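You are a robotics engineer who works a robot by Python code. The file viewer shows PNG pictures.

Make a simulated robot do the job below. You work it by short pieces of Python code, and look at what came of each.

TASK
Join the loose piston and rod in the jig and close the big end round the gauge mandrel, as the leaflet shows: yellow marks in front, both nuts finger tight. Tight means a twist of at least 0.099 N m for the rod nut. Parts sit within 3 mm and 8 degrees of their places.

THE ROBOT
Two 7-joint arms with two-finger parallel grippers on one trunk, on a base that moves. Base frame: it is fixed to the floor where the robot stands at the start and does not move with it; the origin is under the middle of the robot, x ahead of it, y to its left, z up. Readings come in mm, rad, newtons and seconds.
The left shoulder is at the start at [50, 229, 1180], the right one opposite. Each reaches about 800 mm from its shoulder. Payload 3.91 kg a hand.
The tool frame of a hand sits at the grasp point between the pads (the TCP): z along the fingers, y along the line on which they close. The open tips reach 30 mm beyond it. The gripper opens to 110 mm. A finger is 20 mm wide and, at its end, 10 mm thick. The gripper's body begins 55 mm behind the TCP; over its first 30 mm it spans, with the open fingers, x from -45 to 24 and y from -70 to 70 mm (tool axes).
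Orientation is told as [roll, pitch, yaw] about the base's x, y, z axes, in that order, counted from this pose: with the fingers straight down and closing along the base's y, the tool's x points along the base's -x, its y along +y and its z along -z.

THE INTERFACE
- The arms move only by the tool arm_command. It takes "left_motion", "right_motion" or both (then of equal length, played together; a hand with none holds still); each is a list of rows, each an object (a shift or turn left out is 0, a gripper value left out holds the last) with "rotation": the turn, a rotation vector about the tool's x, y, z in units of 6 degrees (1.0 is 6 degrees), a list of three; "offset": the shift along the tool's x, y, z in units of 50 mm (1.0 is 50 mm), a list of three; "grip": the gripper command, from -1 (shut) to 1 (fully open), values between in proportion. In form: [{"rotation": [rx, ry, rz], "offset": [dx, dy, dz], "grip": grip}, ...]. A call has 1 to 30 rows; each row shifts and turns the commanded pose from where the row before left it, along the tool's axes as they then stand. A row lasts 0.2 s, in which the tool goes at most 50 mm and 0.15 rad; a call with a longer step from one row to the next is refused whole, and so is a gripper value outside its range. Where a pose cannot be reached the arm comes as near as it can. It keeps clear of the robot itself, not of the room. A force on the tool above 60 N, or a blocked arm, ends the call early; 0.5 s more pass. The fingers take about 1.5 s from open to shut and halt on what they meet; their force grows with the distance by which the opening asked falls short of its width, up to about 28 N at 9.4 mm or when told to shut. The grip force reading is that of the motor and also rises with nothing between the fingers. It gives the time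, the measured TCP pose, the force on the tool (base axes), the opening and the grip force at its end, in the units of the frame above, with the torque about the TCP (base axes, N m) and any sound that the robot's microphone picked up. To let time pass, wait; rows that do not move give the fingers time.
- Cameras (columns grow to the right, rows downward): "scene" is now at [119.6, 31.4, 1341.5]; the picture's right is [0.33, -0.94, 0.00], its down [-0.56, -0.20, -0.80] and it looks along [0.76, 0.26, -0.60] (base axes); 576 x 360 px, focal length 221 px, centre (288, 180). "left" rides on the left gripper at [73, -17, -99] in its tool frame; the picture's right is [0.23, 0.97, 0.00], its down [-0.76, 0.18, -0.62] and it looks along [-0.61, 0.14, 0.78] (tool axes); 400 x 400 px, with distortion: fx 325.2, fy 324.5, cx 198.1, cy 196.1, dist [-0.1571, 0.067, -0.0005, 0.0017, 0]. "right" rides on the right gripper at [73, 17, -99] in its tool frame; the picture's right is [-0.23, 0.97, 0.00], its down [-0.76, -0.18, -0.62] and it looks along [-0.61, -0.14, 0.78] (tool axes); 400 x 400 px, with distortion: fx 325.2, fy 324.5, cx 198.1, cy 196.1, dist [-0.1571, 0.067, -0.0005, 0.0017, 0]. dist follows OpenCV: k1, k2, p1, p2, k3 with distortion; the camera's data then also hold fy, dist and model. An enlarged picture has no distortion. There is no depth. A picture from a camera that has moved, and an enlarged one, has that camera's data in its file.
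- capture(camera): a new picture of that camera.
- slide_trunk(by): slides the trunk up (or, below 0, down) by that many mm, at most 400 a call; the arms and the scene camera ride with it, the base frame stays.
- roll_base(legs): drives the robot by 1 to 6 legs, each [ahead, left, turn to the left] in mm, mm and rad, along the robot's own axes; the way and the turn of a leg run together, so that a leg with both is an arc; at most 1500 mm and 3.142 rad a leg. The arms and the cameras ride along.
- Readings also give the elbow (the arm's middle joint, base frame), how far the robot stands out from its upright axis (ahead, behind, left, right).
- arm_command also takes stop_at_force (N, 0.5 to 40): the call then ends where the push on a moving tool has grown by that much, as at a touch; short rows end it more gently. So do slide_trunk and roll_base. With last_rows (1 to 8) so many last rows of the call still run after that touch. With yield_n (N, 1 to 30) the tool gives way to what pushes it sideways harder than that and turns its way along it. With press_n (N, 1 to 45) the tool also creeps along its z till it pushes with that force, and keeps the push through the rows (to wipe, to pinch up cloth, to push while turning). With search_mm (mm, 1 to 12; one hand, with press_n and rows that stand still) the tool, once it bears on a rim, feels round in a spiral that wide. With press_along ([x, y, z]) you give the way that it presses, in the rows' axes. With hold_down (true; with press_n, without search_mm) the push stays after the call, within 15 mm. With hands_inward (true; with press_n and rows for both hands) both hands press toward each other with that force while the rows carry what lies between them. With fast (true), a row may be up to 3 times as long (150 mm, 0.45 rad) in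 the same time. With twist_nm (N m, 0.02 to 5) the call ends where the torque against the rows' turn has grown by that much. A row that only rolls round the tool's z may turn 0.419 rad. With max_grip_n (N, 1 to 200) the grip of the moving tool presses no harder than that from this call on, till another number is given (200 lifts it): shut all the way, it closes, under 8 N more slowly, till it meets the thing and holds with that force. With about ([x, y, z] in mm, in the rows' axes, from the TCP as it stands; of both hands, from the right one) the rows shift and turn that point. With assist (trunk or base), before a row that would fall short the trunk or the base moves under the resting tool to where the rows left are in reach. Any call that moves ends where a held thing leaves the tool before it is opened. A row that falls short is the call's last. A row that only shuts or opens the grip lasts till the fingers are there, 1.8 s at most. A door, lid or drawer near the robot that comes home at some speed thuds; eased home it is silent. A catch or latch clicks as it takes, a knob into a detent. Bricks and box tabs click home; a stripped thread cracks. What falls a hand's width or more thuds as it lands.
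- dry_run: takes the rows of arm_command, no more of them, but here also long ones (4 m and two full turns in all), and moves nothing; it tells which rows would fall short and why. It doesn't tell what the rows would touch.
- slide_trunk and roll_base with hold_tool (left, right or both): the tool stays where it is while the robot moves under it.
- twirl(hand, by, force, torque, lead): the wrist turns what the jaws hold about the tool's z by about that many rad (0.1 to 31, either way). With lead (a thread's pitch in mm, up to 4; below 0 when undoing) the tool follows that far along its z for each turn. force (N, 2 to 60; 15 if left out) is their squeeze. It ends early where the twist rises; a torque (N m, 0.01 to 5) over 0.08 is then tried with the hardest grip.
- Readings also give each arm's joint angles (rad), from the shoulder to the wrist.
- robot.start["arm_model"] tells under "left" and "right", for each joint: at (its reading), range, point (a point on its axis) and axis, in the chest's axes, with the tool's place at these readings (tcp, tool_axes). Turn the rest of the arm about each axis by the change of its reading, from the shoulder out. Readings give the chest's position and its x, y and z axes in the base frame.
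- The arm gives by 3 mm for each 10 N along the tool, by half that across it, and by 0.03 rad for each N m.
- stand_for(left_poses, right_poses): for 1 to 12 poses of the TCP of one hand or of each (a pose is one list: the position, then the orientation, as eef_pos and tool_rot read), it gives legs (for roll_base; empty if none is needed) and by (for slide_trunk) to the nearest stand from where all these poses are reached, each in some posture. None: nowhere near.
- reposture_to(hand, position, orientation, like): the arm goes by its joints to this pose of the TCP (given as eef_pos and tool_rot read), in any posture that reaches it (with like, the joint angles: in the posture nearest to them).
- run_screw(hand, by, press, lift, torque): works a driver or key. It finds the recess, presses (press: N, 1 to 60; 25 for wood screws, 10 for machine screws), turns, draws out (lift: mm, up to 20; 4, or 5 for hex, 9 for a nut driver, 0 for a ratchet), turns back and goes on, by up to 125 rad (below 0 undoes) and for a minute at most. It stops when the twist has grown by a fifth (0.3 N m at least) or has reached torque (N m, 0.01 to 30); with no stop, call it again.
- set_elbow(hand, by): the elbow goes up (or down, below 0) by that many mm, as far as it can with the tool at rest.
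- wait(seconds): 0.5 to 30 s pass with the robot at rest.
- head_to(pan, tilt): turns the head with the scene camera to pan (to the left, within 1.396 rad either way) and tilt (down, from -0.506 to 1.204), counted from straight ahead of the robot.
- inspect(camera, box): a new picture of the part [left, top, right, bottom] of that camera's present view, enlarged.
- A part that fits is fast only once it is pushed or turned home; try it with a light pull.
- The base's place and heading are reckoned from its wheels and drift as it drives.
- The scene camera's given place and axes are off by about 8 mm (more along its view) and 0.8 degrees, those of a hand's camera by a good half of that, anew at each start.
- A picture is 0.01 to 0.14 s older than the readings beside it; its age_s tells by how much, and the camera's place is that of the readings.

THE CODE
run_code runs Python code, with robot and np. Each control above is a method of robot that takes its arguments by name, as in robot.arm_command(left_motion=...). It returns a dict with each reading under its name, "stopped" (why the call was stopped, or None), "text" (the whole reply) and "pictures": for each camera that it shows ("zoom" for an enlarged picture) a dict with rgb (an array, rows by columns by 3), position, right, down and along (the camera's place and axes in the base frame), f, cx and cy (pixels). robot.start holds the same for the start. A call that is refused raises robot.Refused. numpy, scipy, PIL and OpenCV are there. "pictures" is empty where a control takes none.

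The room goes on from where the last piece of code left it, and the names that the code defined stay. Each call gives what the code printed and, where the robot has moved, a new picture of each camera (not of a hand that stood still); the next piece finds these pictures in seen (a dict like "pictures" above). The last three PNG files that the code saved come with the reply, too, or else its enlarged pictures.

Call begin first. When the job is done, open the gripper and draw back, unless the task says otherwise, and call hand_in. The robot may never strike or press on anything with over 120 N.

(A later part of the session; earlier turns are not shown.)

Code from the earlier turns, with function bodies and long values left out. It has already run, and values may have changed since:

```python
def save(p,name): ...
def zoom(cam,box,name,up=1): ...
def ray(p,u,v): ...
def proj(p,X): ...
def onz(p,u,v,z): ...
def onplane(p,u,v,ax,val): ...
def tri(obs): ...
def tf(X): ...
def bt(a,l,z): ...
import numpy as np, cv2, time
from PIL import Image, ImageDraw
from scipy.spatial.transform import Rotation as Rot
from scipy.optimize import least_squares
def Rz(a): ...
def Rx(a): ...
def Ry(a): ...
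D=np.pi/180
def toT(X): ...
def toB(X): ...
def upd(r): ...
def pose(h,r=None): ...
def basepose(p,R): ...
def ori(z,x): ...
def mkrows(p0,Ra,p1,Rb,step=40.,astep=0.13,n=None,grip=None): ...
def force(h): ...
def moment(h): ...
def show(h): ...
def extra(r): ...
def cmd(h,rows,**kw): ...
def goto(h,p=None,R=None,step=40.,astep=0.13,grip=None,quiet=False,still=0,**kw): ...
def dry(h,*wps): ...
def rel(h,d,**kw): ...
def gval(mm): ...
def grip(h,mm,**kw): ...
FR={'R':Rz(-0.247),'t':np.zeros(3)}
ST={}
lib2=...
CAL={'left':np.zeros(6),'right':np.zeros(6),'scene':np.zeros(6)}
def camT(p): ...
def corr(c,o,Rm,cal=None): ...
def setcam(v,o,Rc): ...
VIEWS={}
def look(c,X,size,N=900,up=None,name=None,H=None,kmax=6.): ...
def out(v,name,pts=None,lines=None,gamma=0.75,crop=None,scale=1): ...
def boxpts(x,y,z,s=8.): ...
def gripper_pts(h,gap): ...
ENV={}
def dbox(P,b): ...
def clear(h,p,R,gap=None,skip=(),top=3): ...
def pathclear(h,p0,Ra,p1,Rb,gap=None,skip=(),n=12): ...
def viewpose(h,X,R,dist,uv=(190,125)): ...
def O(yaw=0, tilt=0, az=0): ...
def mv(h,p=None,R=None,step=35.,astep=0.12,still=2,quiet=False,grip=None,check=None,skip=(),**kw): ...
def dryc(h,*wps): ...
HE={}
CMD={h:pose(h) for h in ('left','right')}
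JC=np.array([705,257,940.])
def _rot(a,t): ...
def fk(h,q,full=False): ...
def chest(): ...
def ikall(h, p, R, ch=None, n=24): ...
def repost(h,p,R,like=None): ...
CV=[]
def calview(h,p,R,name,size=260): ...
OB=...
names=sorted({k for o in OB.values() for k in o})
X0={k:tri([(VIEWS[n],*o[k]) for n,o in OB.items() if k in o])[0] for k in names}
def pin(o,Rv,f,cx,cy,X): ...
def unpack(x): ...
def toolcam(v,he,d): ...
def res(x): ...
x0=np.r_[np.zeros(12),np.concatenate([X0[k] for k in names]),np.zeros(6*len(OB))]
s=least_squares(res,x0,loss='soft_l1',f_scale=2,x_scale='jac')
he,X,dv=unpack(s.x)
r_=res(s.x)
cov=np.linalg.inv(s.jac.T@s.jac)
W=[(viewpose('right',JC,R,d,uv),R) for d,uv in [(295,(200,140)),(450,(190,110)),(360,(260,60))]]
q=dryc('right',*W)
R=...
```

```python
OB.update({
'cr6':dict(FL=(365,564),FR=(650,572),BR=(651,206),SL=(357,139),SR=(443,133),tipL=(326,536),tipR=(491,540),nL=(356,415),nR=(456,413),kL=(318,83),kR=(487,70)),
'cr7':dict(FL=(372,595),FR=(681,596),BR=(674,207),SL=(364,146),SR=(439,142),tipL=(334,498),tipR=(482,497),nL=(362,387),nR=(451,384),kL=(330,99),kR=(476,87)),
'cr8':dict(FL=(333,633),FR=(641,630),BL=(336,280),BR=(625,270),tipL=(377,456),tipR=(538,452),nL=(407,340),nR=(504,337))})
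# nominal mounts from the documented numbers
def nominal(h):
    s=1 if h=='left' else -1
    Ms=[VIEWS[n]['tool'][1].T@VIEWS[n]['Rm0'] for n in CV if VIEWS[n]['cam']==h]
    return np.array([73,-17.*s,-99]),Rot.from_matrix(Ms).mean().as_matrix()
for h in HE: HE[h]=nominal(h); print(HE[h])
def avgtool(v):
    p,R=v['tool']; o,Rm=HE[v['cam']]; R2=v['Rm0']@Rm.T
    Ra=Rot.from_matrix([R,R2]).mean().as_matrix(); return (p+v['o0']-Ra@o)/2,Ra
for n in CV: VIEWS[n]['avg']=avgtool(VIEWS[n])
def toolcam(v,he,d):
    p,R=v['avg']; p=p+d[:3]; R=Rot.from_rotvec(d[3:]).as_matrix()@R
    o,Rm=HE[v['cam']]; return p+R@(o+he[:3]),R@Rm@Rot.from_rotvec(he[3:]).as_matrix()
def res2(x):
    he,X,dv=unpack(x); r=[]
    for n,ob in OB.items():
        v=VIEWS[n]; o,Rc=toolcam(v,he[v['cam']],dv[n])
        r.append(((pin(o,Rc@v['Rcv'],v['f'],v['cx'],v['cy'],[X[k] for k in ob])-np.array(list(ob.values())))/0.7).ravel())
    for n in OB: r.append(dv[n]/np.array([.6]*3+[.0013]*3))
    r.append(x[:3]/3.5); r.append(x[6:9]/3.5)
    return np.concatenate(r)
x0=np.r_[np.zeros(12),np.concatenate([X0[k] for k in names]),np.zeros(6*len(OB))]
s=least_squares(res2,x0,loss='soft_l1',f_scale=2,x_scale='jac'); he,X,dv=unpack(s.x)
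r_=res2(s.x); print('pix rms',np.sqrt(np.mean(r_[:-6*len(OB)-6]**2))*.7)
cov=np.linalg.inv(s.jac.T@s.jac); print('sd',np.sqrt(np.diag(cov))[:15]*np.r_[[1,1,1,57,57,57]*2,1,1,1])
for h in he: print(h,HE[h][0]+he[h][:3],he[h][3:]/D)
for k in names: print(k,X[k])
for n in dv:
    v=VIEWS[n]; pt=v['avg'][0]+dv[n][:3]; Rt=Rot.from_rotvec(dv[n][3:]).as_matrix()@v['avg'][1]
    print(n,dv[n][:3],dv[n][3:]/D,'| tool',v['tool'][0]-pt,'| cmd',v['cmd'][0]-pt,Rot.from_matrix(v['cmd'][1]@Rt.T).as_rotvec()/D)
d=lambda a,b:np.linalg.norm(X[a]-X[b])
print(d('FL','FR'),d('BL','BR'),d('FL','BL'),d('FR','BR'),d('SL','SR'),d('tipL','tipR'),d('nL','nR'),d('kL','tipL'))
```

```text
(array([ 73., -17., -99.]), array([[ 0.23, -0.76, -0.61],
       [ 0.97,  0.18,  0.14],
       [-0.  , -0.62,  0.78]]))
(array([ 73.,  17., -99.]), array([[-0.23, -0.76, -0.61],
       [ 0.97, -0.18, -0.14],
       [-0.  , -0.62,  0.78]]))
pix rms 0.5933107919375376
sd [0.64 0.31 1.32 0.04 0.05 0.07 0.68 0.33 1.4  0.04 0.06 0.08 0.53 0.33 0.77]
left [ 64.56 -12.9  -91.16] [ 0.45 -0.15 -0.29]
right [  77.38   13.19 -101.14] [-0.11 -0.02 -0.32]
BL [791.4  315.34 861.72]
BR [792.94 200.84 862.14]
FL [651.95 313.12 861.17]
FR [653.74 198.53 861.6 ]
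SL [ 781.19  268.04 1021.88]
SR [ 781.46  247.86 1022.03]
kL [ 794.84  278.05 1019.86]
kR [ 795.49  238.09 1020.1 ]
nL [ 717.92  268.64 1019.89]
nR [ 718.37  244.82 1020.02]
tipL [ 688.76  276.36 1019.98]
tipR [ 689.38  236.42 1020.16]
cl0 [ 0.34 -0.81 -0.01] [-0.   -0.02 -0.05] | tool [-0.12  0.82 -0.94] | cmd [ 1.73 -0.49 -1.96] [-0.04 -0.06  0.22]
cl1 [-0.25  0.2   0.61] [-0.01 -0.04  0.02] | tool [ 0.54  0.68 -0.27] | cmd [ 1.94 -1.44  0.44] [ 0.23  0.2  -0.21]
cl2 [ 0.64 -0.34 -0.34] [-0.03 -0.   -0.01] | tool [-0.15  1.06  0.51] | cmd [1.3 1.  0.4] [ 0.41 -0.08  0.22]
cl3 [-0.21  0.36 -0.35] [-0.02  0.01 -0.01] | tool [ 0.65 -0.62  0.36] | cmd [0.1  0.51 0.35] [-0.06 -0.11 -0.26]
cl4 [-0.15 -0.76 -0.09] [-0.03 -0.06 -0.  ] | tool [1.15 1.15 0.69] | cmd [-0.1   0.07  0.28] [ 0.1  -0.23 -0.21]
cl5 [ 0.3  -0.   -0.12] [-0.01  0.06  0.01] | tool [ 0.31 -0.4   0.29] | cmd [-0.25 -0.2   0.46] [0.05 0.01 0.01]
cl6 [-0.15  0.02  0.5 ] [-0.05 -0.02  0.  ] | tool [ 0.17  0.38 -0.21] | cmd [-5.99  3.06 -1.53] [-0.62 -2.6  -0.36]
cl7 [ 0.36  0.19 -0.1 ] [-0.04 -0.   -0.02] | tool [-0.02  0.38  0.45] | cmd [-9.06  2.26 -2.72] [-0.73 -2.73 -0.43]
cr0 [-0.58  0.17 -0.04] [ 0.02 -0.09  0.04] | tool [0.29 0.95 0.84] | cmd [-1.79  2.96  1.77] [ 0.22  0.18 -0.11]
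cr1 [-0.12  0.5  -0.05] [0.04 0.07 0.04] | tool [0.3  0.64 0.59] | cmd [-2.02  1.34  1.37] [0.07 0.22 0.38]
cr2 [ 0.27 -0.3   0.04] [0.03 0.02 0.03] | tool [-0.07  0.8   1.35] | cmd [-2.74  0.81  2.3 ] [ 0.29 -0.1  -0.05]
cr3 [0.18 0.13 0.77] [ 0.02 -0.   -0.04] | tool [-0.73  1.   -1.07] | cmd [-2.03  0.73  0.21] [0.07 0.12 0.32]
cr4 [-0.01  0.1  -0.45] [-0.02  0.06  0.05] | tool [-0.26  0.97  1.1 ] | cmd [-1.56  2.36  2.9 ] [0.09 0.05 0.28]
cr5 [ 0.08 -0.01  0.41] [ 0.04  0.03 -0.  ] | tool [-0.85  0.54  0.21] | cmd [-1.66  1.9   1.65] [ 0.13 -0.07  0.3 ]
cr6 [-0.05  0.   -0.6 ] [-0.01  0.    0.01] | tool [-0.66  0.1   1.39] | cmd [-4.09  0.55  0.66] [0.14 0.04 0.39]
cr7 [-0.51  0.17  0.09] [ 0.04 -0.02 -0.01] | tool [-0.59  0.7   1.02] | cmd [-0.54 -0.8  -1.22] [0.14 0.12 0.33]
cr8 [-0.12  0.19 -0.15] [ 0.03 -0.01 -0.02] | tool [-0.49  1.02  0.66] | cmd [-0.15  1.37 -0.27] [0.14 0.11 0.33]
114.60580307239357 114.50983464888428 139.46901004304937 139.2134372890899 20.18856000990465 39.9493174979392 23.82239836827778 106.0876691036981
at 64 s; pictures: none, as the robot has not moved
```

```python
HT={h:(HE[h][0]+he[h][:3],HE[h][1]@Rot.from_rotvec(he[h][3:]).as_matrix()) for h in he}
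lib2b=lib2.replace("CAL={'left':np.zeros(6),'right':np.zeros(6),'scene':np.zeros(6)}","CAL=globals().get('CAL',{'scene':np.zeros(6)})").replace("VIEWS={}","VIEWS=globals().get('VIEWS',{})")
lib2b=lib2b.replace("o0,Rm0=camT(base); o,Rc=corr(c,o0,Rm0)","""o0,Rm0=camT(base)
    if c=='scene': o,Rc=corr(c,o0,Rm0)
    else:
        av=avgtool({'tool':pose(c),'cam':c,'o0':o0,'Rm0':Rm0}); o,Rc=av[0]+av[1]@HT[c][0],av[1]@HT[c][1]""").replace("if c!='scene': v['tool']=pose(c)","if c!='scene': v['tool']=pose(c); v['avg']=av; v['gap']=ST[c+'_finger_gap']")
exec(lib2b)
def est(h):
    o0,Rm0=camT(robot.capture(camera=h)['pictures'][h]); return avgtool({'tool':pose(h),'cam':h,'o0':o0,'Rm0':Rm0})
def intool(v):
    p,R=v['avg']; w=dict(v); w['position']=R.T@(v['position']-p)
    for k in('right','down','along'): w[k]=R.T@v[k]
    return w
def fingerlines(g,hw=10,z1=30):
    return [np.array([[-hw,s*g/2,-30],[-hw,s*g/2,z1],[hw,s*g/2,z1],[hw,s*g/2,-30]]) for s in(1,-1)]
FV={}
for h in('left','right'):
    for g in (110,30):
        grip(h,g); cmd(h,[{}]*2); p,R=est(h)
        v=look(h,p+R@[0,0,10],140 if g>50 else 70,N=1100,H=600,up=R[:,0]); w=intool(v); FV[h,g]=w
    out(FV[h,110],'t1',lines=fingerlines(FV[h,110]['gap']));out(FV[h,30],'t2',lines=fingerlines(FV[h,30]['gap']))
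    Image.fromarray(np.vstack([np.array(Image.open('t1.png')),np.array(Image.open('t2.png'))])).save('f_'+h+'.png')
import os; os.remove('t1.png'); os.remove('t2.png')
```

```text
> left_mean force: [-0.51, -0.01, 0.52]
   > right_mean force: [0.59, 0.49, -1.1]
   > left joints allow a turn about the tool's z of: [2.793, -3.142]
left gap 110.0 gf 0.1 F [0.3 0.3 0.5]
   > left_mean force: [-0.11, -0.02, 0.33]
   > right_mean force: [0.04, -0.54, 0.01]
   > left joints allow a turn about the tool's z of: [2.793, -3.142]
   > left_mean force: [-0.11, -0.04, -0.09]
   > right_mean force: [0.04, 0.05, 0.01]
   > left joints allow a turn about the tool's z of: [2.793, -3.142]
left gap 30.0 gf 0.0 F [-0.2 -0.7 -0.8]
   > left_mean force: [-0.11, 0.07, -0.16]
   > right_mean force: [-0.24, 0.37, 0.0]
   > left joints allow a turn about the tool's z of: [2.793, -3.142]
   > left_mean force: [-0.19, -0.19, 0.11]
   > right_mean force: [0.34, 0.24, -0.05]
   > right joints allow a turn about the tool's z of: [2.269, -4.189]
right gap 109.6 gf 0.0 F [0.7 0.1 0.3]
   > left_mean force: [-0.05, -0.01, 0.21]
   > right_mean force: [0.33, 0.08, -0.16]
   > right joints allow a turn about the tool's z of: [2.269, -4.189]
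   > left_mean force: [-0.03, -0.02, 0.09]
   > right_mean force: [0.01, -0.01, 0.22]
   > right joints allow a turn about the tool's z of: [2.269, -4.189]
right gap 30.7 gf 0.1 F [ 0.9 -0.5  0.5]
   > left_mean force: [0.18, -0.03, -0.26]
   > right_mean force: [0.27, -0.06, 0.09]
   > right joints allow a turn about the tool's z of: [2.269, -4.189]
at 69 s; pictures: scene, right, left, f_left.png, f_right.png
```

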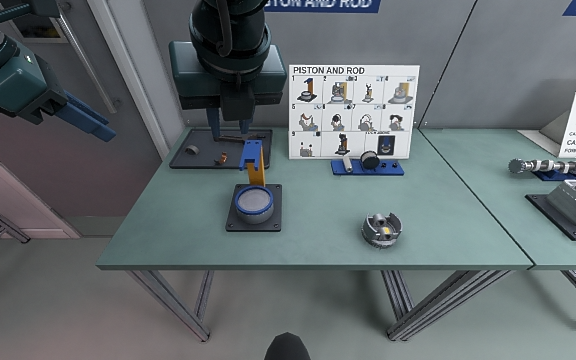

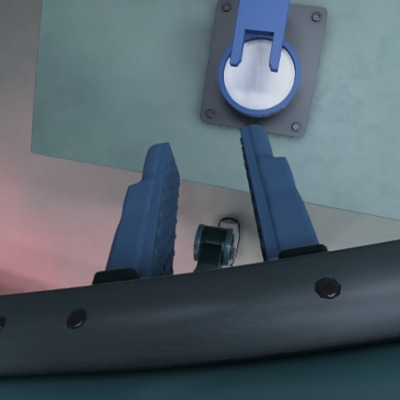

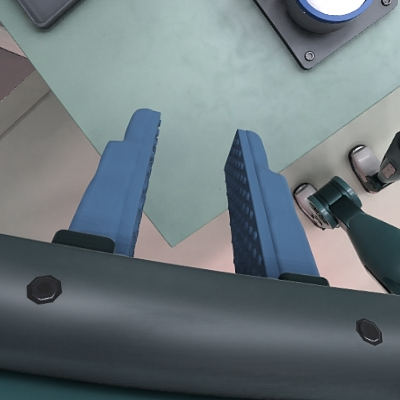

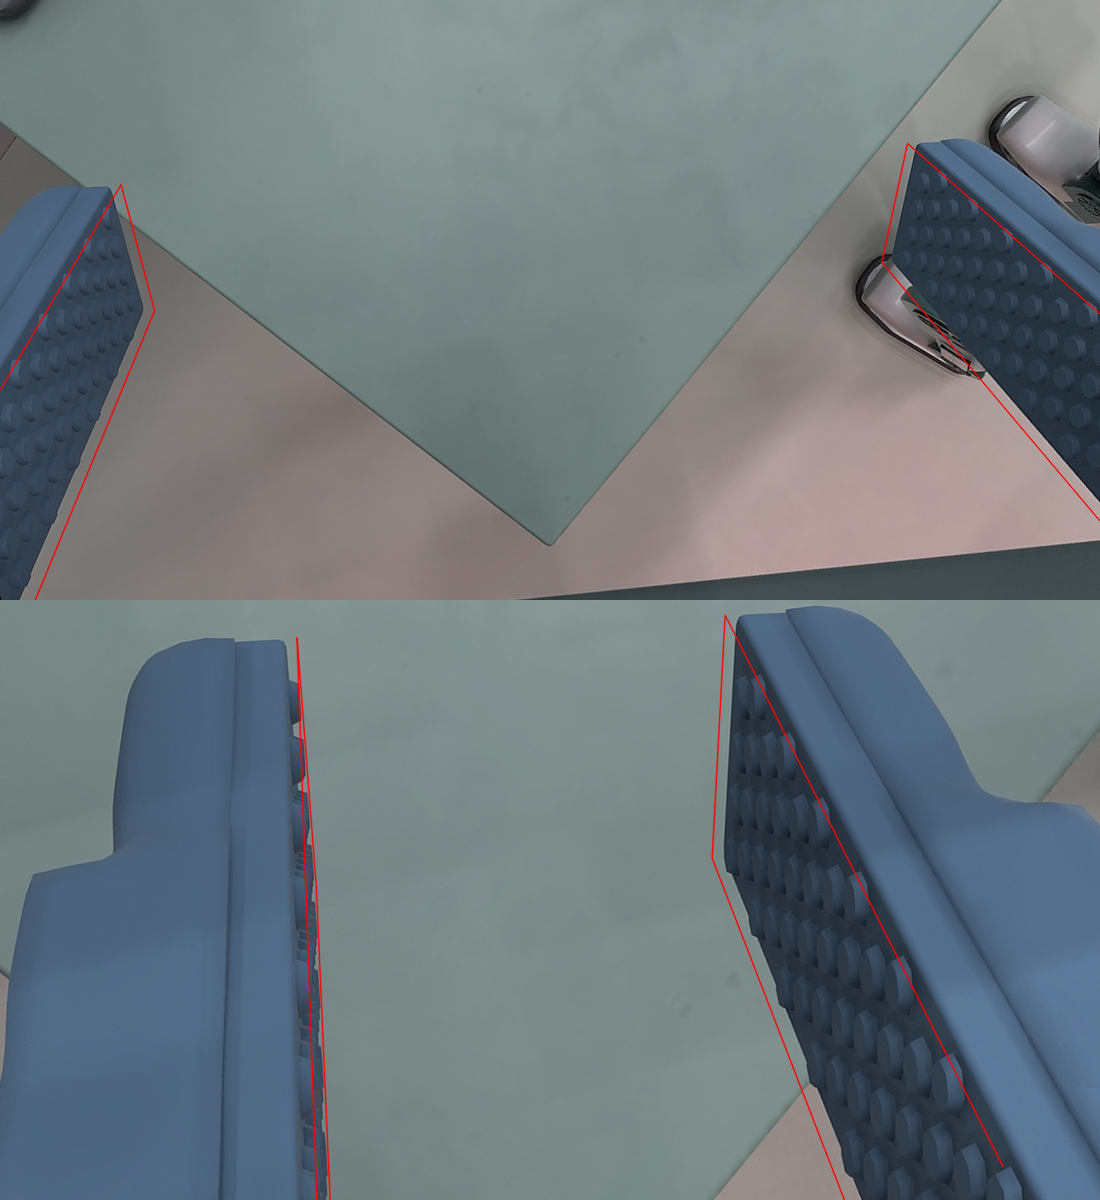

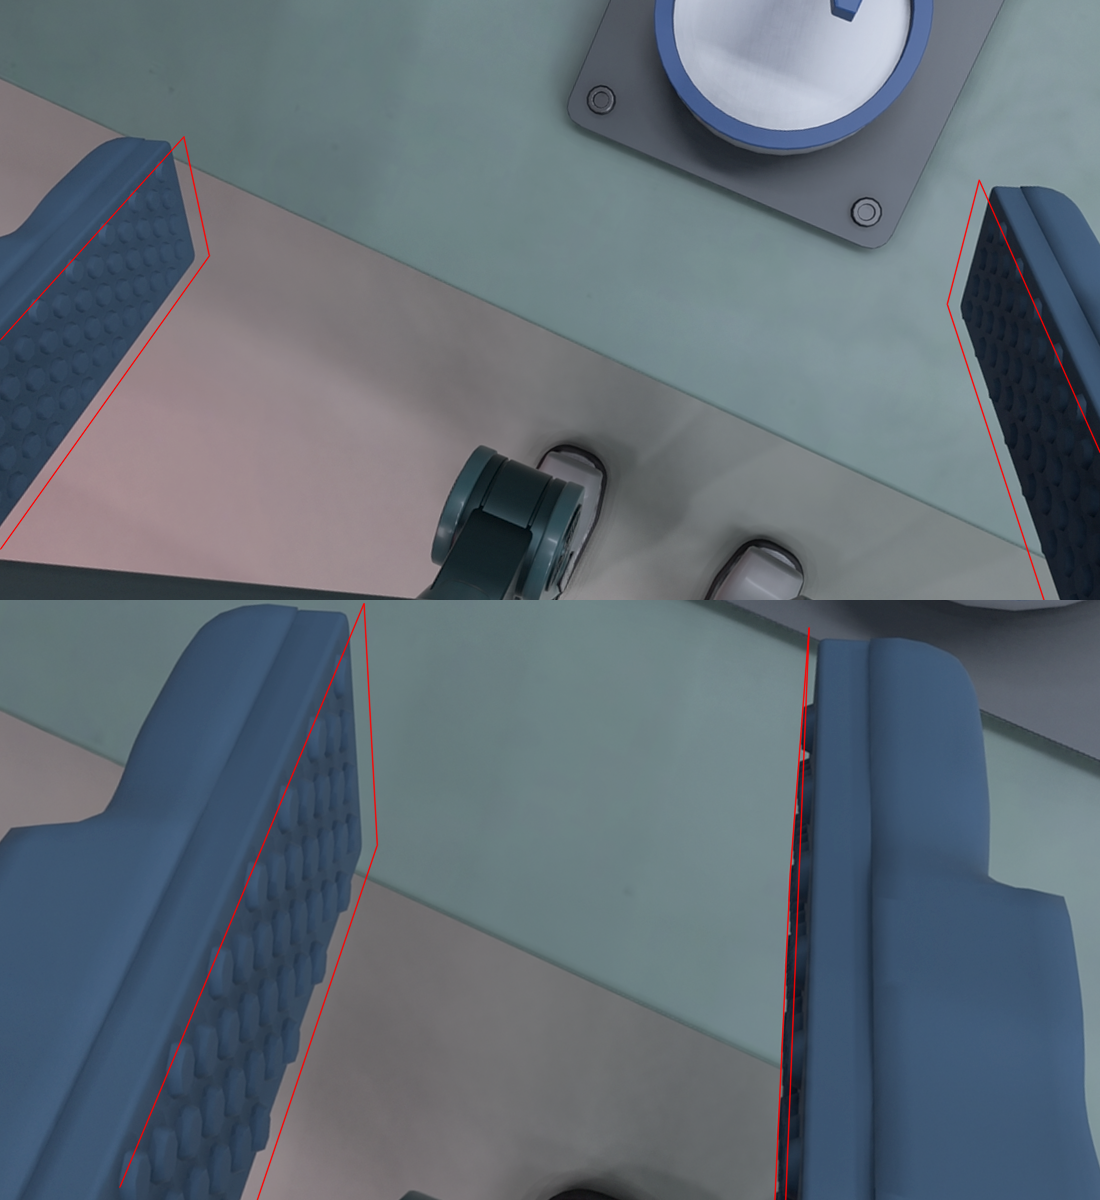

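```python
FO={('left',110):[((111,187),(1,-1)),((143.5,308),(-1,-1)),((917,144),(1,1)),((892.5,262),(-1,1))],
    ('left',30):[((287,41),(1,-1)),((737,16),(1,1)),((724,265),(-1,1))],
    ('right',110):[((171,141),(1,-1)),((194.5,258),(-1,-1)),((992,187),(1,1)),((960,308),(-1,1))],
    ('right',30):[((348,13),(1,-1)),((361.5,255),(-1,-1)),((818,41),(1,1))]}
GAP={('left',110):110,('left',30):30.0,('right',110):109.9,('right',30):30.5}
def res3(x):
    he,X,dv=unpack(x[:-4]); c,hw,z1,x0_=x[-4:]; r=[res2(x[:-4])[:-6]]
    for (h,g),L in FO.items():
        w=FV[h,g]; o=HE[h][0]+he[h][:3]; Rc=HE[h][1]@Rot.from_rotvec(he[h][3:]).as_matrix()
        P=[[x0_+sx*hw,sy*(GAP[h,g]/2+c),z1] for _,(sx,sy) in L]
        r.append(((pin(o,Rc@w['Rcv'],w['f'],w['cx'],w['cy'],P)-np.array([a for a,_ in L]))/(1.5 if g>50 else 4)).ravel())
    r.append([(hw-10)/.3,(z1-30)/.4,x0_/.3])
    return np.concatenate(r)
s3=least_squares(res3,np.r_[s.x,.8,10,30,0],loss='soft_l1',f_scale=2,x_scale='jac'); he,X,dv=unpack(s3.x[:-4]); print(s3.x[-4:])
cov=np.linalg.inv(s3.jac.T@s3.jac); print('sd',np.sqrt(np.diag(cov))[:15]*np.r_[[1,1,1,57,57,57]*2,1,1,1])
print(res3(s3.x)[-31:])
for h in he: print(h,HE[h][0]+he[h][:3],he[h][3:]/D)
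for k in names: print(k,X[k])
print(d('FL','FR'),d('BL','BR'),d('FL','BL'),d('FR','BR'),d('SL','SR'),d('tipL','tipR'),d('nL','nR'),d('kL','tipL'))
for n in dv: print(n,dv[n][:3],dv[n][3:]/D)
```

```text
[ 0.65  9.69 29.88 -0.05]
sd [0.3  0.15 0.56 0.04 0.04 0.05 0.33 0.16 0.59 0.04 0.05 0.05 0.41 0.25 0.69]
[-0.82 -0.3   0.05  1.86  0.8   0.3  -0.33 -0.3  -0.35  0.14  0.63  0.48  0.37 -1.98 -0.35  0.    1.28 -0.01 -0.37 -0.27 -0.77  0.41  0.45  0.13  0.55 -0.99
  0.21 -0.36 -1.03 -0.3  -0.16]
left [ 63.55 -12.85 -89.24] [ 0.46 -0.13 -0.32]
right [ 76.53  13.02 -98.57] [-0.11 -0.   -0.35]
BL [790.97 315.09 861.85]
BR [792.58 201.31 862.29]
FL [652.39 312.8  861.32]
FR [654.25 198.93 861.77]
SL [ 780.85  268.12 1021.02]
SR [ 781.13  248.06 1021.17]
kL [ 794.4   278.07 1019.01]
kR [ 795.08  238.36 1019.25]
nL [ 717.97  268.68 1019.05]
nR [ 718.43  245.01 1019.18]
tipL [ 688.99  276.33 1019.14]
tipR [ 689.63  236.64 1019.32]
113.8836539217087 113.79358356919892 138.60129638081352 138.35107033093715 20.06225930609394 39.697723531334425 23.672158086580513 105.42861286327019
cl0 [ 0.34 -0.69 -0.21] [-0.   -0.02 -0.05]
cl1 [-0.26  0.28  0.33] [-0.   -0.04  0.02]
cl2 [ 0.69 -0.14 -0.59] [-0.03 -0.01 -0.01]
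cl3 [-0.17  0.35 -0.53] [-0.02  0.01 -0.01]
cl4 [ 0.04 -0.8  -0.25] [-0.03 -0.06 -0.01]
cl5 [ 0.51  0.06 -0.26] [-0.01  0.06  0.  ]
cl6 [-0.07  0.07  0.41] [-0.04 -0.03  0.  ]
cl7 [ 0.42  0.28 -0.24] [-0.03 -0.01 -0.02]
cr0 [-0.43  0.15  0.26] [ 0.02 -0.09  0.05]
cr1 [-0.24  0.35  0.17] [0.04 0.07 0.04]
cr2 [ 0.35 -0.43  0.33] [0.03 0.02 0.03]
cr3 [0.13 0.06 1.04] [ 0.02  0.   -0.04]
cr4 [-0.2   0.05 -0.24] [-0.02  0.06  0.05]
cr5 [-0.17  0.01  0.56] [0.04 0.04 0.  ]
cr6 [-0.35 -0.04 -0.24] [-0.01  0.01  0.01]
cr7 [-0.61  0.34 -0.22] [ 0.04 -0.02 -0.01]
cr8 [ 0.09 -0.09 -0.11] [ 0.02 -0.01 -0.02]
at 69 s; pictures: none, as the robot has not moved
```

```python
HT={h:(HE[h][0]+he[h][:3],HE[h][1]@Rot.from_rotvec(he[h][3:]).as_matrix()) for h in he}
for n in OB:
    v=VIEWS[n]; setcam(v,*toolcam(v,he[v['cam']],dv[n]))
lib5=r'''
from scipy.ndimage import map_coordinates, gaussian_filter, gaussian_filter1d
def circ(c,r,n=(0,0,1),a0=0,a1=360,N=72,u=None):
    n=np.array(n,float); n/=np.linalg.norm(n)
    if u is None: u=np.array([1.,0,0]) if abs(n[0])<0.9 else np.array([0,1.,0])
    u=np.array(u,float); u=u-n*(u@n); u/=np.linalg.norm(u); w=np.cross(n,u); t=np.linspace(a0,a1,N)*D
    return np.array(c,float)+r*(np.cos(t)[:,None]*u+np.sin(t)[:,None]*w)
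def seg(a,b,N=14,m=0.06): 
    return np.array(a,float)+np.linspace(m,1-m,N)[:,None]*(np.array(b,float)-np.array(a,float))
def vp(v,X):
    c=(np.atleast_2d(X)-v['position'])@np.stack([v['right'],v['down'],v['along']],1); return np.stack([v['f']*c[:,0]/c[:,2]+v['cx'],v['f']*c[:,1]/c[:,2]+v['cy']],1)
def findedge(v,q,S,thr=1.5):
    if '_g' not in v: v['_g']=[gaussian_filter(255*(v['rgb'][...,i]/255.)**0.7,0.8) for i in range(3)]
    t=np.gradient(q,axis=0); t/=np.linalg.norm(t,axis=1)[:,None]+1e-9; n=np.stack([-t[:,1],t[:,0]],1)
    s=np.arange(-S-2,S+2.01,0.5); G=0
    for ch in v['_g']:
        pr=0
        for k in(-2,-1,0,1,2):
            P=q[:,None]+s[None,:,None]*n[:,None]+k*t[:,None]; pr=pr+map_coordinates(ch,[P[...,1],P[...,0]],order=1,mode='nearest')/5
        G=G+(np.gradient(pr,0.5,axis=1))**2
    G=np.sqrt(G/3); W=np.sqrt(G)*np.exp(-0.5*(s/(0.9*S))**2); pk=np.zeros_like(G,bool); pk[:,1:-1]=(G[:,1:-1]>=G[:,:-2])&(G[:,1:-1]>G[:,2:])
    W=np.where(pk&(abs(s)<=S),W,0); i=W.argmax(1).clip(1,len(s)-2); k=np.arange(len(q))
    a,b,c=G[k,i-1],G[k,i],G[k,i+1]; off=s[i]+0.5*np.clip(0.5*(a-c)/np.minimum(a-2*b+c,-1e-9),-1,1)
    H,Wd=v['rgb'].shape[:2]; ok=(W.max(1)>0)&(b>thr)&(q[:,0]>S)&(q[:,0]<Wd-S)&(q[:,1]>S)&(q[:,1]<H-S)
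    qi=np.round(q).astype(int); ok&=v['rgb'][qi[:,1].clip(0,H-1),qi[:,0].clip(0,Wd-1)].sum(1)>0
    return q+off[:,None]*n,n,ok
def efit(fn,x0,Ss=(10,6,4,3,2.5),prior=None,verbose=True,thr=1.5):
    # fn(x) -> list of (view, 3-D polyline)
    x=np.array(x0,float)
    for S in Ss:
        F=[findedge(v,vp(v,L),S,thr) for v,L in fn(x)]
        def r(x):
            e=[(((vp(v,L)-f[0])*f[1]).sum(1))[f[2]] for (v,L),f in zip(fn(x),F)]
            if prior is not None: e.append(np.ravel(prior(x)))
            return np.concatenate(e)
        s=least_squares(r,x,loss='cauchy',f_scale=max(0.6,S/5),x_scale='jac',max_nfev=30); x=s.x
    e=s.fun
    if verbose: print('   fit n',len(e),'of',sum(len(f[2]) for f in F),'median px',np.median(abs(e)).round(2),'inl',np.mean(abs(e)<1).round(2))
    return x
def draw(fn,x,v,name,**kw): out(v,name,lines=[L for w,L in fn(x) if w is v],**kw)
'''
open('lib5.py','w').write(lib5); exec(lib5)
c0=tri([(VIEWS['cl0'],452,520),(VIEWS['cl2'],457,536),(VIEWS['cl3'],454,516),(VIEWS['cr1'],443,543),(VIEWS['cr2'],436,538),(VIEWS['cr4'],457,443)]); print(c0)
vs=[VIEWS[n] for n in('cl0','cl1','cl2','cl3','cl6','cr0','cr1','cr2','cr3','cr5','cr8')]
def fn(x):
    return [(v,L) for v in vs for L in(circ(x[:3],x[3]),circ(x[:3],x[4]))]
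x=efit(fn,np.r_[c0[0],42,48]); print(x); RING=x
def fn2(x): return [(VIEWS[n],circ([RING[0],RING[1],x[0]],x[1],a0=-55,a1=55)) for n in('cl1','cr1','cl2','cr2')]
print(efit(fn2,[RING[2]-10,42]))
draw(fn,x,VIEWS['cl1'],'a');draw(fn,x,VIEWS['cr3'],'b')
```

```text
(array([705.22, 256.32, 896.68]), [0.87, 0.28, 0.74, 0.09, 0.74, 0.22])
   fit n 1052 of 1584 median px 0.33 inl 0.79
[705.18 256.75 894.22  41.42  47.92]
   fit n 202 of 288 median px 1.0 inl 0.5
[889.92  42.77]
at 69 s; pictures: a.png, b.png
```

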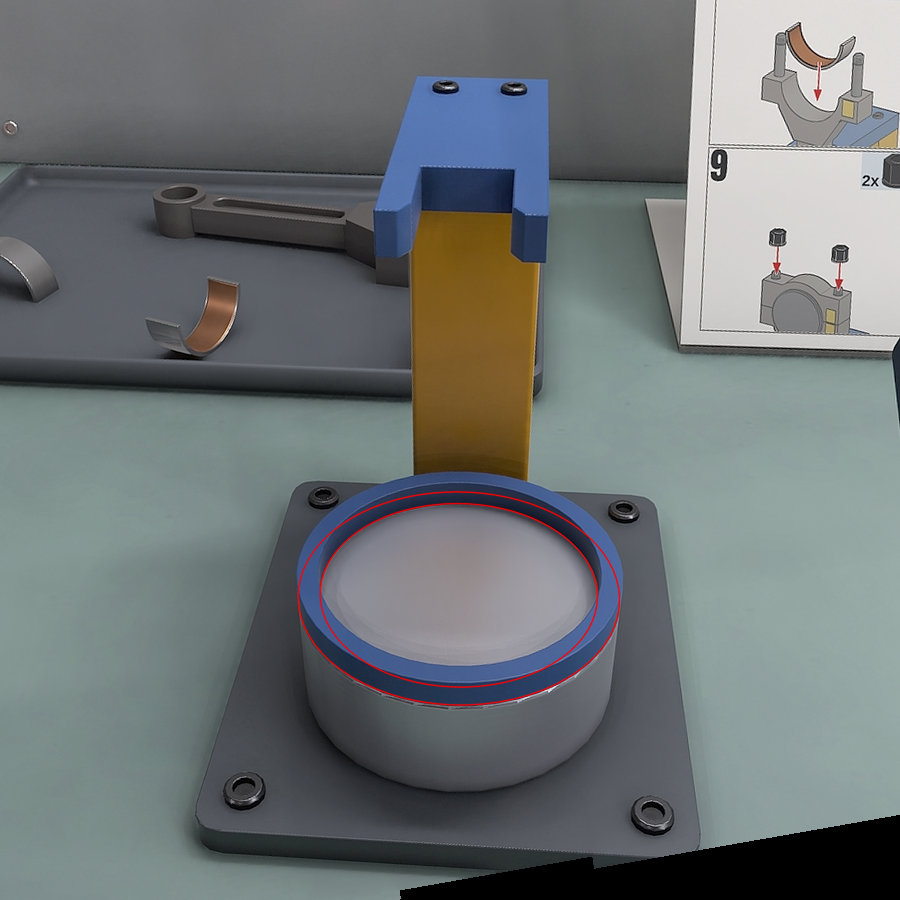

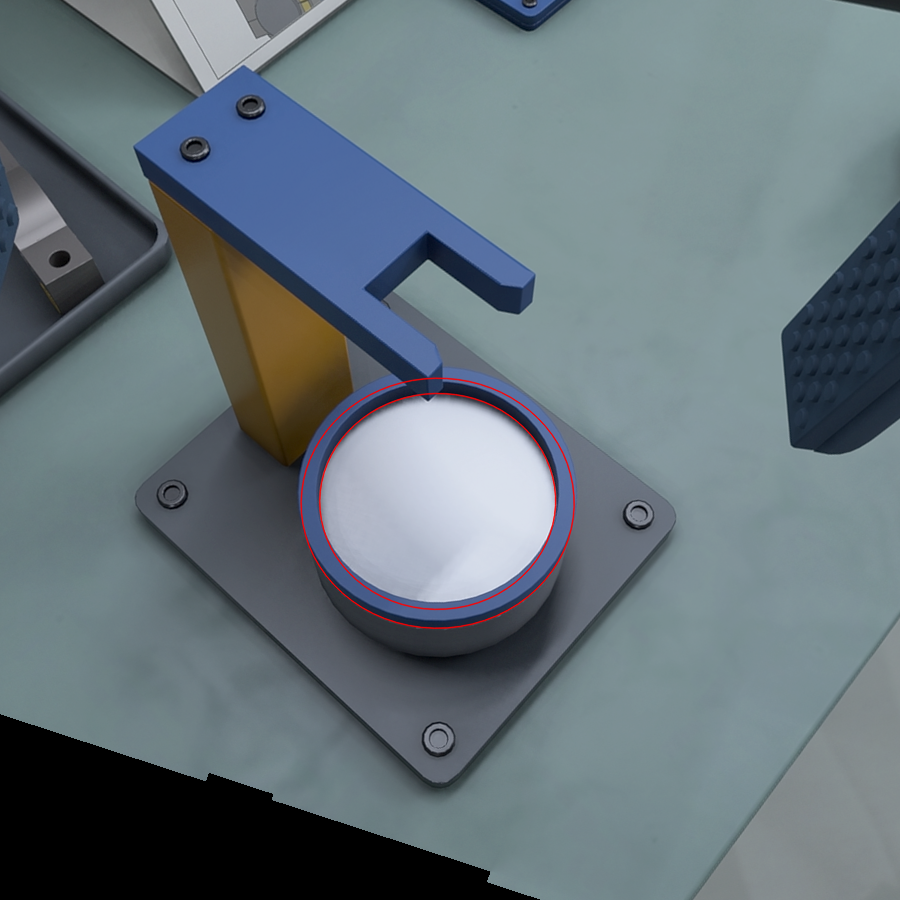

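```python
def jigmodel(m,o):
    # o: camera place in the jig frame; nest axis at the origin
    zf,zt,ri,ro,zk,hw,xt,xn,xk,hs,zp,py,px0,px1=m
    az=np.degrees(np.arctan2(o[1],o[0])); steep=np.hypot(o[0],o[1])<70
    L=[circ([0,0,zt],ri),circ([0,0,zt],ro,a0=az+80,a1=az+280,N=40)]
    if not steep: L+=[circ([0,0,zf],ri,a0=az+120,a1=az+240,N=24),circ([0,0,zf],ro,a0=az-55,a1=az+55,N=24)]
    for s in(1,-1):
        L+=[seg([xt,s*hw,zk],[xk,s*hw,zk],24),seg([xt+5,s*hs,zk],[xn,s*hs,zk],8),seg([xt,s*hw,zk],[xt,s*(hs+3),zk],4,.2),seg([px0+8,s*py,zp],[px1-8,s*py,zp],24)]
    L+=[seg([xn,-hs,zk],[xn,hs,zk],10),seg([xk,-hw,zk],[xk,hw,zk],12),seg([px0,-py+8,zp],[px0,py-8,zp],24),seg([px1,-py+8,zp],[px1,py-8,zp],24)]
    return L
def fn(x):
    R=Rz(x[2]); t=np.array([x[0],x[1],0])
    return [(v,L@R.T+t) for v in [VIEWS[n] for n in OB] for L in jigmodel(x[3:],R.T@(v['position']-t))]
x=efit(fn,[705.2,256.8,0.0163,894.2,902.2,41.4,47.9,1019.1,19.9,-15.9,13,89.5,11.85,859.3,66,-61,95.5],Ss=(6,4,3,2.5)); print(x,x[2]); JIG=x[3:].copy()
draw(fn,x,VIEWS['cl2'],'a');draw(fn,x,VIEWS['cr1'],'b'); XJ=x
```

```text
fit n 4190 of 5806 median px 0.32 inl 0.91
[ 705.1   256.7     0.02  894.08  902.71   41.55   47.78 1019.42   19.88  -15.86   13.1    89.83   11.77  859.03   68.04  -60.13   99.52] 0.01729680852612981
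at 69 s; pictures: a.png, b.png
```

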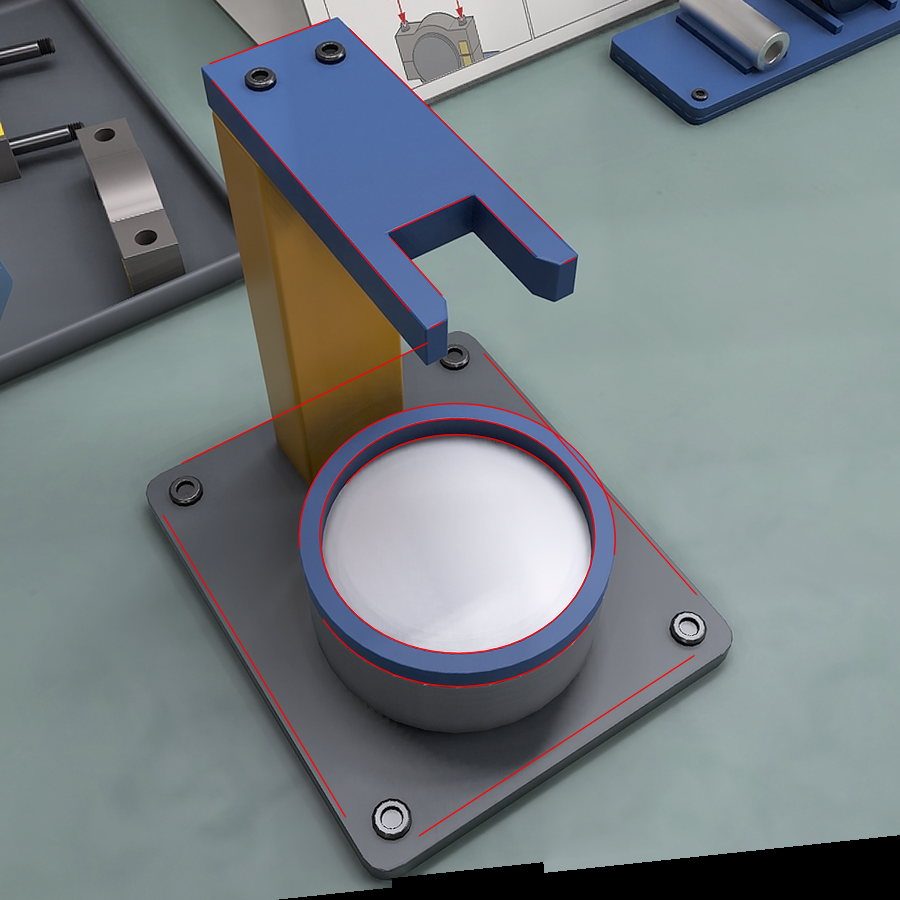

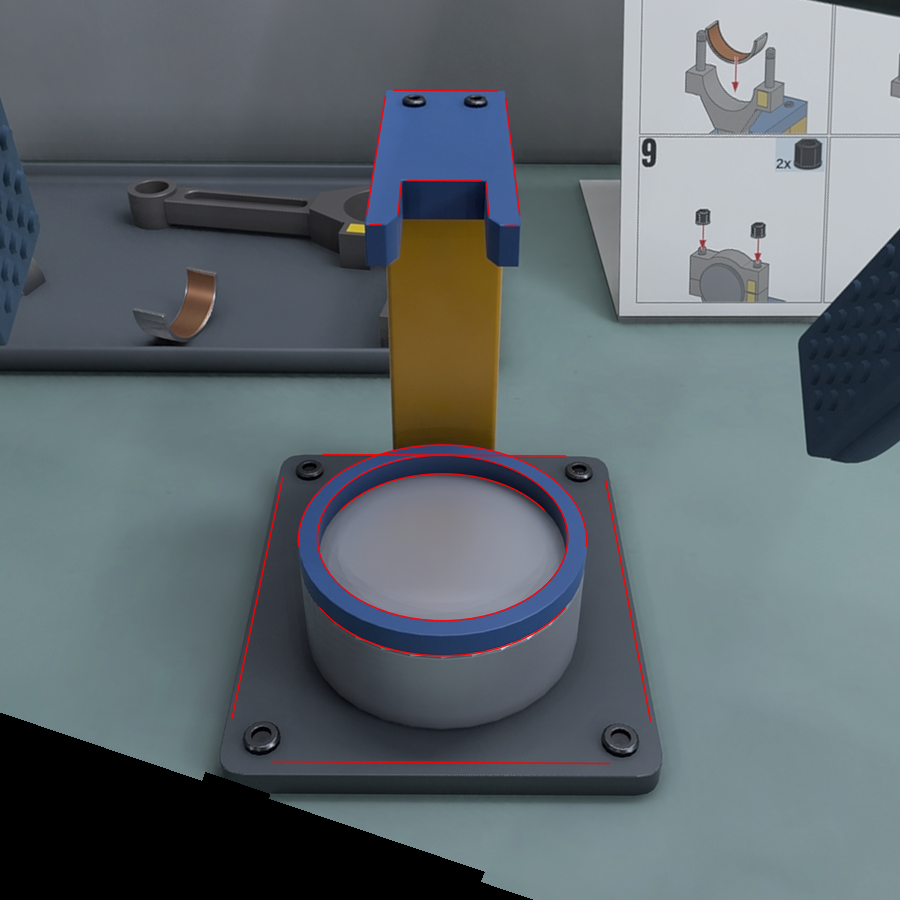

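```python
x[-2]=-63.6; x[-3]=68.6
x=efit(fn,x,Ss=(5,3,2.5)); print(x,x[2]); JIG=x[3:].copy()
def reframe(R,t,views=True):
    # new = R @ old + t
    FR['R']=R@FR['R']; FR['t']=R@FR['t']+t
    for h in CMD: CMD[h]=(R@CMD[h][0]+t,R@CMD[h][1])
    if views:
        for v in (VIEWS.values() if views is True else views):
            v['position']=R@v['position']+t; v['o0']=R@v['o0']+t; v['Rm0']=R@v['Rm0']
            for k in('right','down','along'): v[k]=R@v[k]
            for k in('tool','avg'):
                if k in v: v[k]=(R@v[k][0]+t,R@v[k][1])
Rj=Rz(-x[2]); tj=-Rj@np.array([x[0],x[1],0]); reframe(Rj,tj)
JP={k:Rj@X[k]+tj for k in X}; print(JP)
JC=np.array([10,0,940.])
# scene camera by PnP on s1
so=dict(FL=(241,716),FR=(568,776),BL=(342,448),BR=(622,490),SL=(456,138),SR=(516,145),tipL=(361,307),tipR=(495,326),nL=(410,255),nR=(485,264),kL=(436,118),kR=(553,131))
v=VIEWS['s1']
def rs(c):
    o,Rc=corr('scene',v['o0'],v['Rm0'],c); return np.r_[(pin(o,Rc@v['Rcv'],v['f'],v['cx'],v['cy'],[JP[k] for k in so])-np.array(list(so.values()))).ravel(),c[:3]/15]
s_=least_squares(rs,np.zeros(6)); print(s_.x[:3],s_.x[3:]/D,np.abs(s_.fun).max()); CAL['scene']=s_.x
for n in('s1','s2'): setcam(VIEWS[n],*corr('scene',VIEWS[n]['o0'],VIEWS[n]['Rm0']))
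print('table z: plate bottom edge',onplane(VIEWS['cr1'],440,793,0,JIG[-2]), 'fork bottom',onplane(VIEWS['cr1'],376,266,0,JIG[6]),onplane(VIEWS['cl1'],385,258,0,JIG[6]))
print('post',onz(VIEWS['cl3'],636,541,859),onz(VIEWS['cl3'],697,516,859),onz(VIEWS['cl7'],309,283,859))
print('edge',onz(VIEWS['cl5'],100,812,850),onz(VIEWS['cl5'],800,783,850))
print(chest()); show('left'); show('right')
v=look('scene',[0,-250,880],600,N=1200,H=800,name='s3')
```

```text
fit n 5164 of 5806 median px 0.34 inl 0.9
[ 705.1   256.68    0.02  894.08  902.71   41.55   47.78 1019.42   19.88  -15.86   13.1    89.83   11.78  859.     69.64  -64.67   99.56] 0.01767667723402679
{'BL': array([ 86.89,  56.88, 861.85]), 'BR': array([ 86.49, -56.91, 862.29]), 'FL': array([-51.71,  57.04, 861.32]), 'FR': array([-51.86, -56.84, 861.77]), 'SL': array([  75.94,   10.1 , 1021.02]), 'SR': array([  75.86,   -9.96, 1021.17]), 'kL': array([  89.67,   19.81, 1019.01]), 'kR': array([  89.65,  -19.91, 1019.25]), 'nL': array([  13.08,   11.77, 1019.05]), 'nR': array([  13.12,  -11.9 , 1019.18]), 'tipL': array([ -15.76,   19.93, 1019.14]), 'tipR': array([ -15.82,  -19.76, 1019.32])}
[ 0.33 -1.57 17.42] [ 0.52  0.18 -0.78] 1.2357614411097018
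table z: plate bottom edge [-64.67   0.1  849.54] fork bottom [ -15.86   17.43 1007.61] [ -15.86   17.52 1007.44]
post [ 65.18 -20.32 859.  ] [ 90.77 -19.49 859.  ] [ 62.14  18.87 859.  ]
edge [-147.85  129.78  850.  ] [-148.15 -148.65  850.  ]
(array([-518.83,  -78.08, 1180.4 ]), array([[ 1.  ,  0.02,  0.  ],
       [-0.02,  1.  ,  0.  ],
       [ 0.  ,  0.  ,  1.  ]]))
left p [ -69.5  223.2 1156.6] z [ 0.39 -0.25 -0.89] x [ 0.55 -0.72  0.44] F [-0.2 -0.4 -0.5] M [-0.01 -0.02  0.01] gap 30.0 gf 0.1 q [ 2.38  1.27 -2.01  1.96 -1.3   1.32 -0.19] elb [-380.  442. 1255.]
right p [ -95.8   -0.1 1173.4] z [ 0.44  0.24 -0.87] x [0.83 0.26 0.49] F [-0.1  0.  -0.3] M [-0.03  0.02  0.01] gap 30.7 gf 0.0 q [ 2.49  0.08 -2.    1.74 -1.12  0.9   1.17] elb [-277. -317. 1421.]
at 69 s; pictures: s3.png
```

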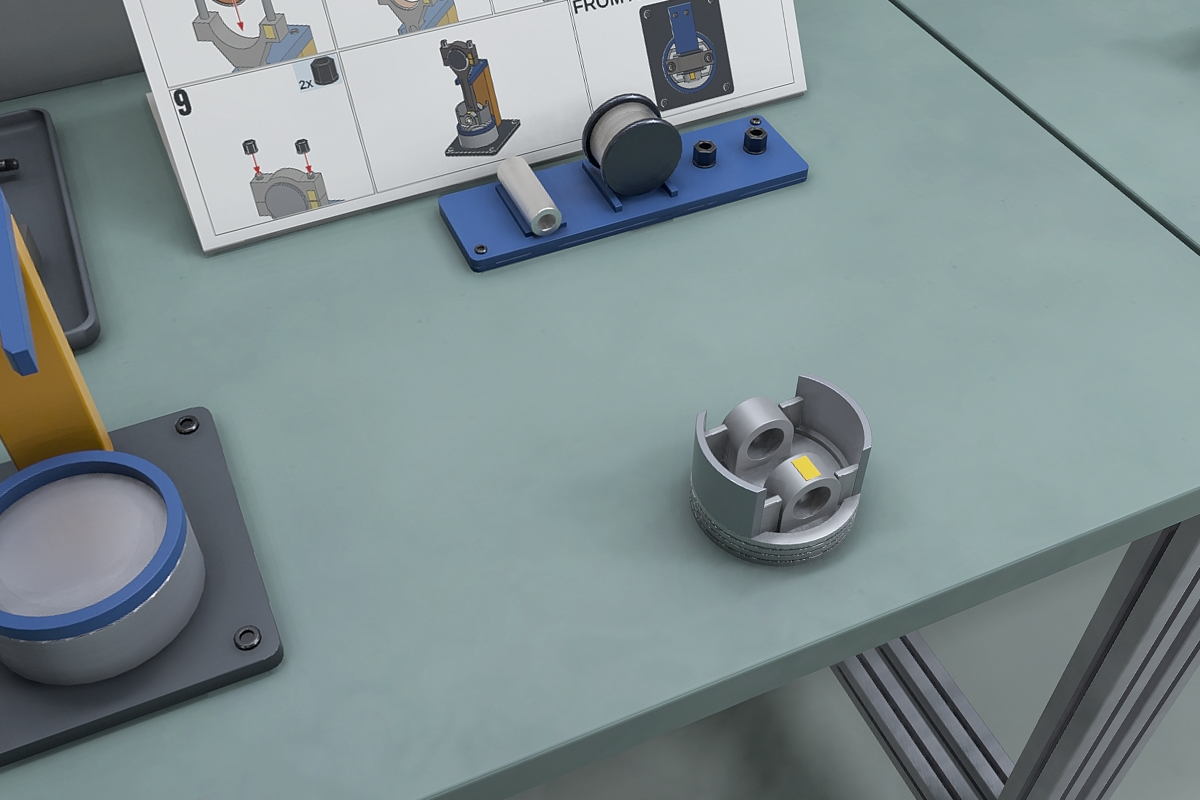

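```python
v=VIEWS['s3']; print('piston',onz(v,782,450,895),'pin',onz(v,545,221,873),'mandrel',onz(v,640,156,888),'nuts',onz(v,705,146,871),onz(v,756,132,871),'leaflet',onz(v,205,254,850),onz(v,806,95,850))
ENV.clear()
ENV.update(table=([-148,-1500,800],[470,360,850]),plate=([-65,-70,850],[100,70,863]),nest=('cyl',0,0,48,850,903),fork=([-16,-20,1007.5],[90,20,1022]),post=([62,-20,850],[90,20,1020]),
  leaflet=([235,-525,850],[400,-80,1160]),wall=([440,-1500,800],[500,400,2000]),piston=('cyl',-78,-315,45,850,910),holder=([140,-465,850],[215,-245,915]))
def extra(r):
    for l in r['text'].split('\n'):
        if l.split(':')[0] not in robot.start and 'mean force' not in l and 'joints allow' not in l: print('   >',l)
grip('right',110); grip('left',110)
PC=np.array([-78,-315,885.])
W=[(viewpose('right',PC,R,d),R) for R,d in [(O(-170,25,0),230),(O(-90,10,0),230),(O(0,20,0),230)]]
for p,R in W: print(p,clear('right',p,R))
dryc('right',([-80,-315,1100],W[0][1]),*W)
```

```text
piston [ -77.2  -308.49  895.  ] pin [ 152.53 -282.52  873.  ] mandrel [ 169.92 -352.36  888.  ] nuts [ 184.79 -405.59  871.  ] [ 185.32 -442.88  871.  ] leaflet [233.7  -93.55 850.  ] [ 237.65 -514.09  850.  ]
right gap 110.1 gf 0.0 F [-0.2  0.3 -0.7]
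left gap 110.0 gf 0.0 F [-0.3  0.5 -0.3]
[ -99.44 -321.92  993.34] [(48.6, 'f-', 'piston'), (59.0, 'f+', 'piston'), (107.2, 'f-', 'table')]
[ -85.41 -290.25  992.6 ] [(45.5, 'f-', 'piston'), (63.3, 'f+', 'piston'), (101.8, 'f-', 'table')]
[-137.94 -303.61  977.31] [(44.4, 'f-', 'piston'), (53.7, 'f+', 'piston'), (95.7, 'f+', 'table')]
every row is in reach
at 72 s; pictures: scene, right, left
```

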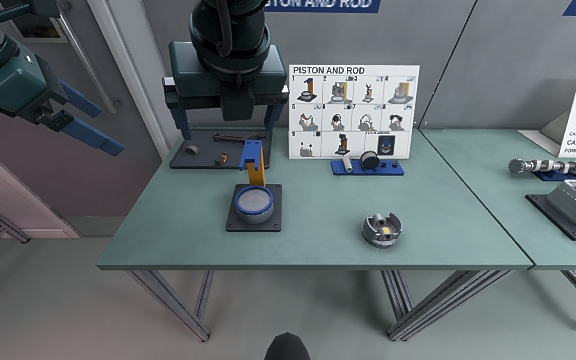

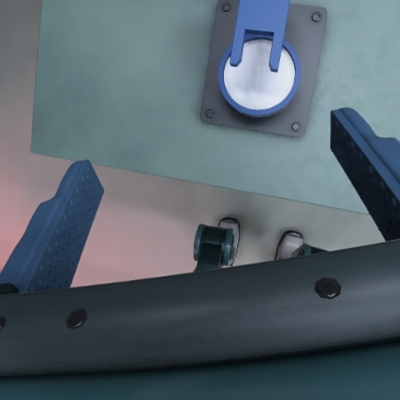

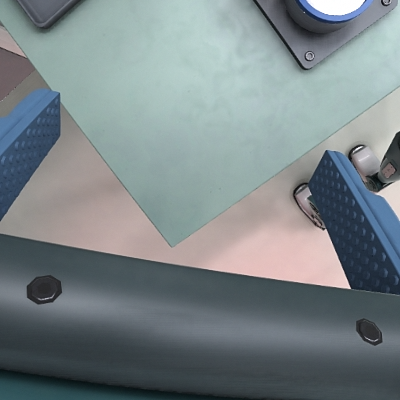

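```python
def sync(h): CMD[h]=est(h); return CMD[h]
_mv=mv
def mv(h,*a,**k):
    r=_mv(h,*a,**k)
    if 'out of reach' in r['text']: sync(h)
    return r
def fine(h,p,R,tol=0.6,atol=0.2,n=3,**k):
    p=np.array(p,float)
    for i in range(n+1):
        p1,R1=est(h); e=p1-p; er=Rot.from_matrix(R1@R.T).as_rotvec()/D
        if i==n or (np.abs(e).max()<tol and np.abs(er).max()<atol): break
        CMD[h]=(p1,R1); r=mv(h,p,R,quiet=True,**k)
        if r['stopped'] or 'out of reach' in r['text']: p1,R1=est(h); e=p1-p; er=Rot.from_matrix(R1@R.T).as_rotvec()/D; break
    CMD[h]=(p1,R1)
    print(h,'fine',i,'at',p1.round(2),'err',e.round(2),'rerr',er.round(2),'F',force(h).round(1),'q',np.array(ST[h+'_joint angles']).round(2)); return p1,R1
sync('right'); sync('left')
mv('right',[-80,-315,1100],W[0][1],check=30)
for i,(p,R) in enumerate(W):
    mv('right',p,R,check=30); look('right',PC,120,name='p%d'%i)
```

```text
right p [ -80.6 -315.6 1097.9] err [-0.6 -0.6 -2.1] rerr [-0.14 -0.13  0.2 ] F [-0.3 -0.8  0.3] M [ 0.01 -0.    0.03] gap 110.1 q [ 2.4   0.96 -2.22  2.16 -1.55  1.18  0.92] elb [-339. -555. 1312.]
right p [ -97.8 -321.9  989.5] err [ 1.7 -0.  -3.8] rerr [-0.14 -0.13  0.08] F [ 0.2 -0.1 -0.5] M [-0.02  0.01  0.01] gap 110.1 q [ 2.02  1.07 -2.15  2.27 -1.96  1.14  1.09] elb [-326. -574. 1242.]
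right p [ -83.6 -289.   991.6] err [ 1.8  1.3 -1. ] rerr [ 0.06 -0.2   0.47] F [0.1 0.1 0.2] M [ 0.    0.01 -0.02] gap 110.1 q [ 2.03  0.84 -2.12  2.03 -1.55  1.18 -0.46] elb [-276. -529. 1263.]
right p [-137.2 -302.6  977.1] err [ 0.8  1.  -0.2] rerr [ 0.32 -0.17  0.02] F [-0.  -0.1 -0.3] M [ 0.   -0.02  0.03] gap 110.1 q [ 1.99  1.04 -2.15  2.35 -1.93  1.17 -1.78] elb [-317. -568. 1248.]
at 83 s; pictures: scene, right, p0.png, p1.png, p2.png
```

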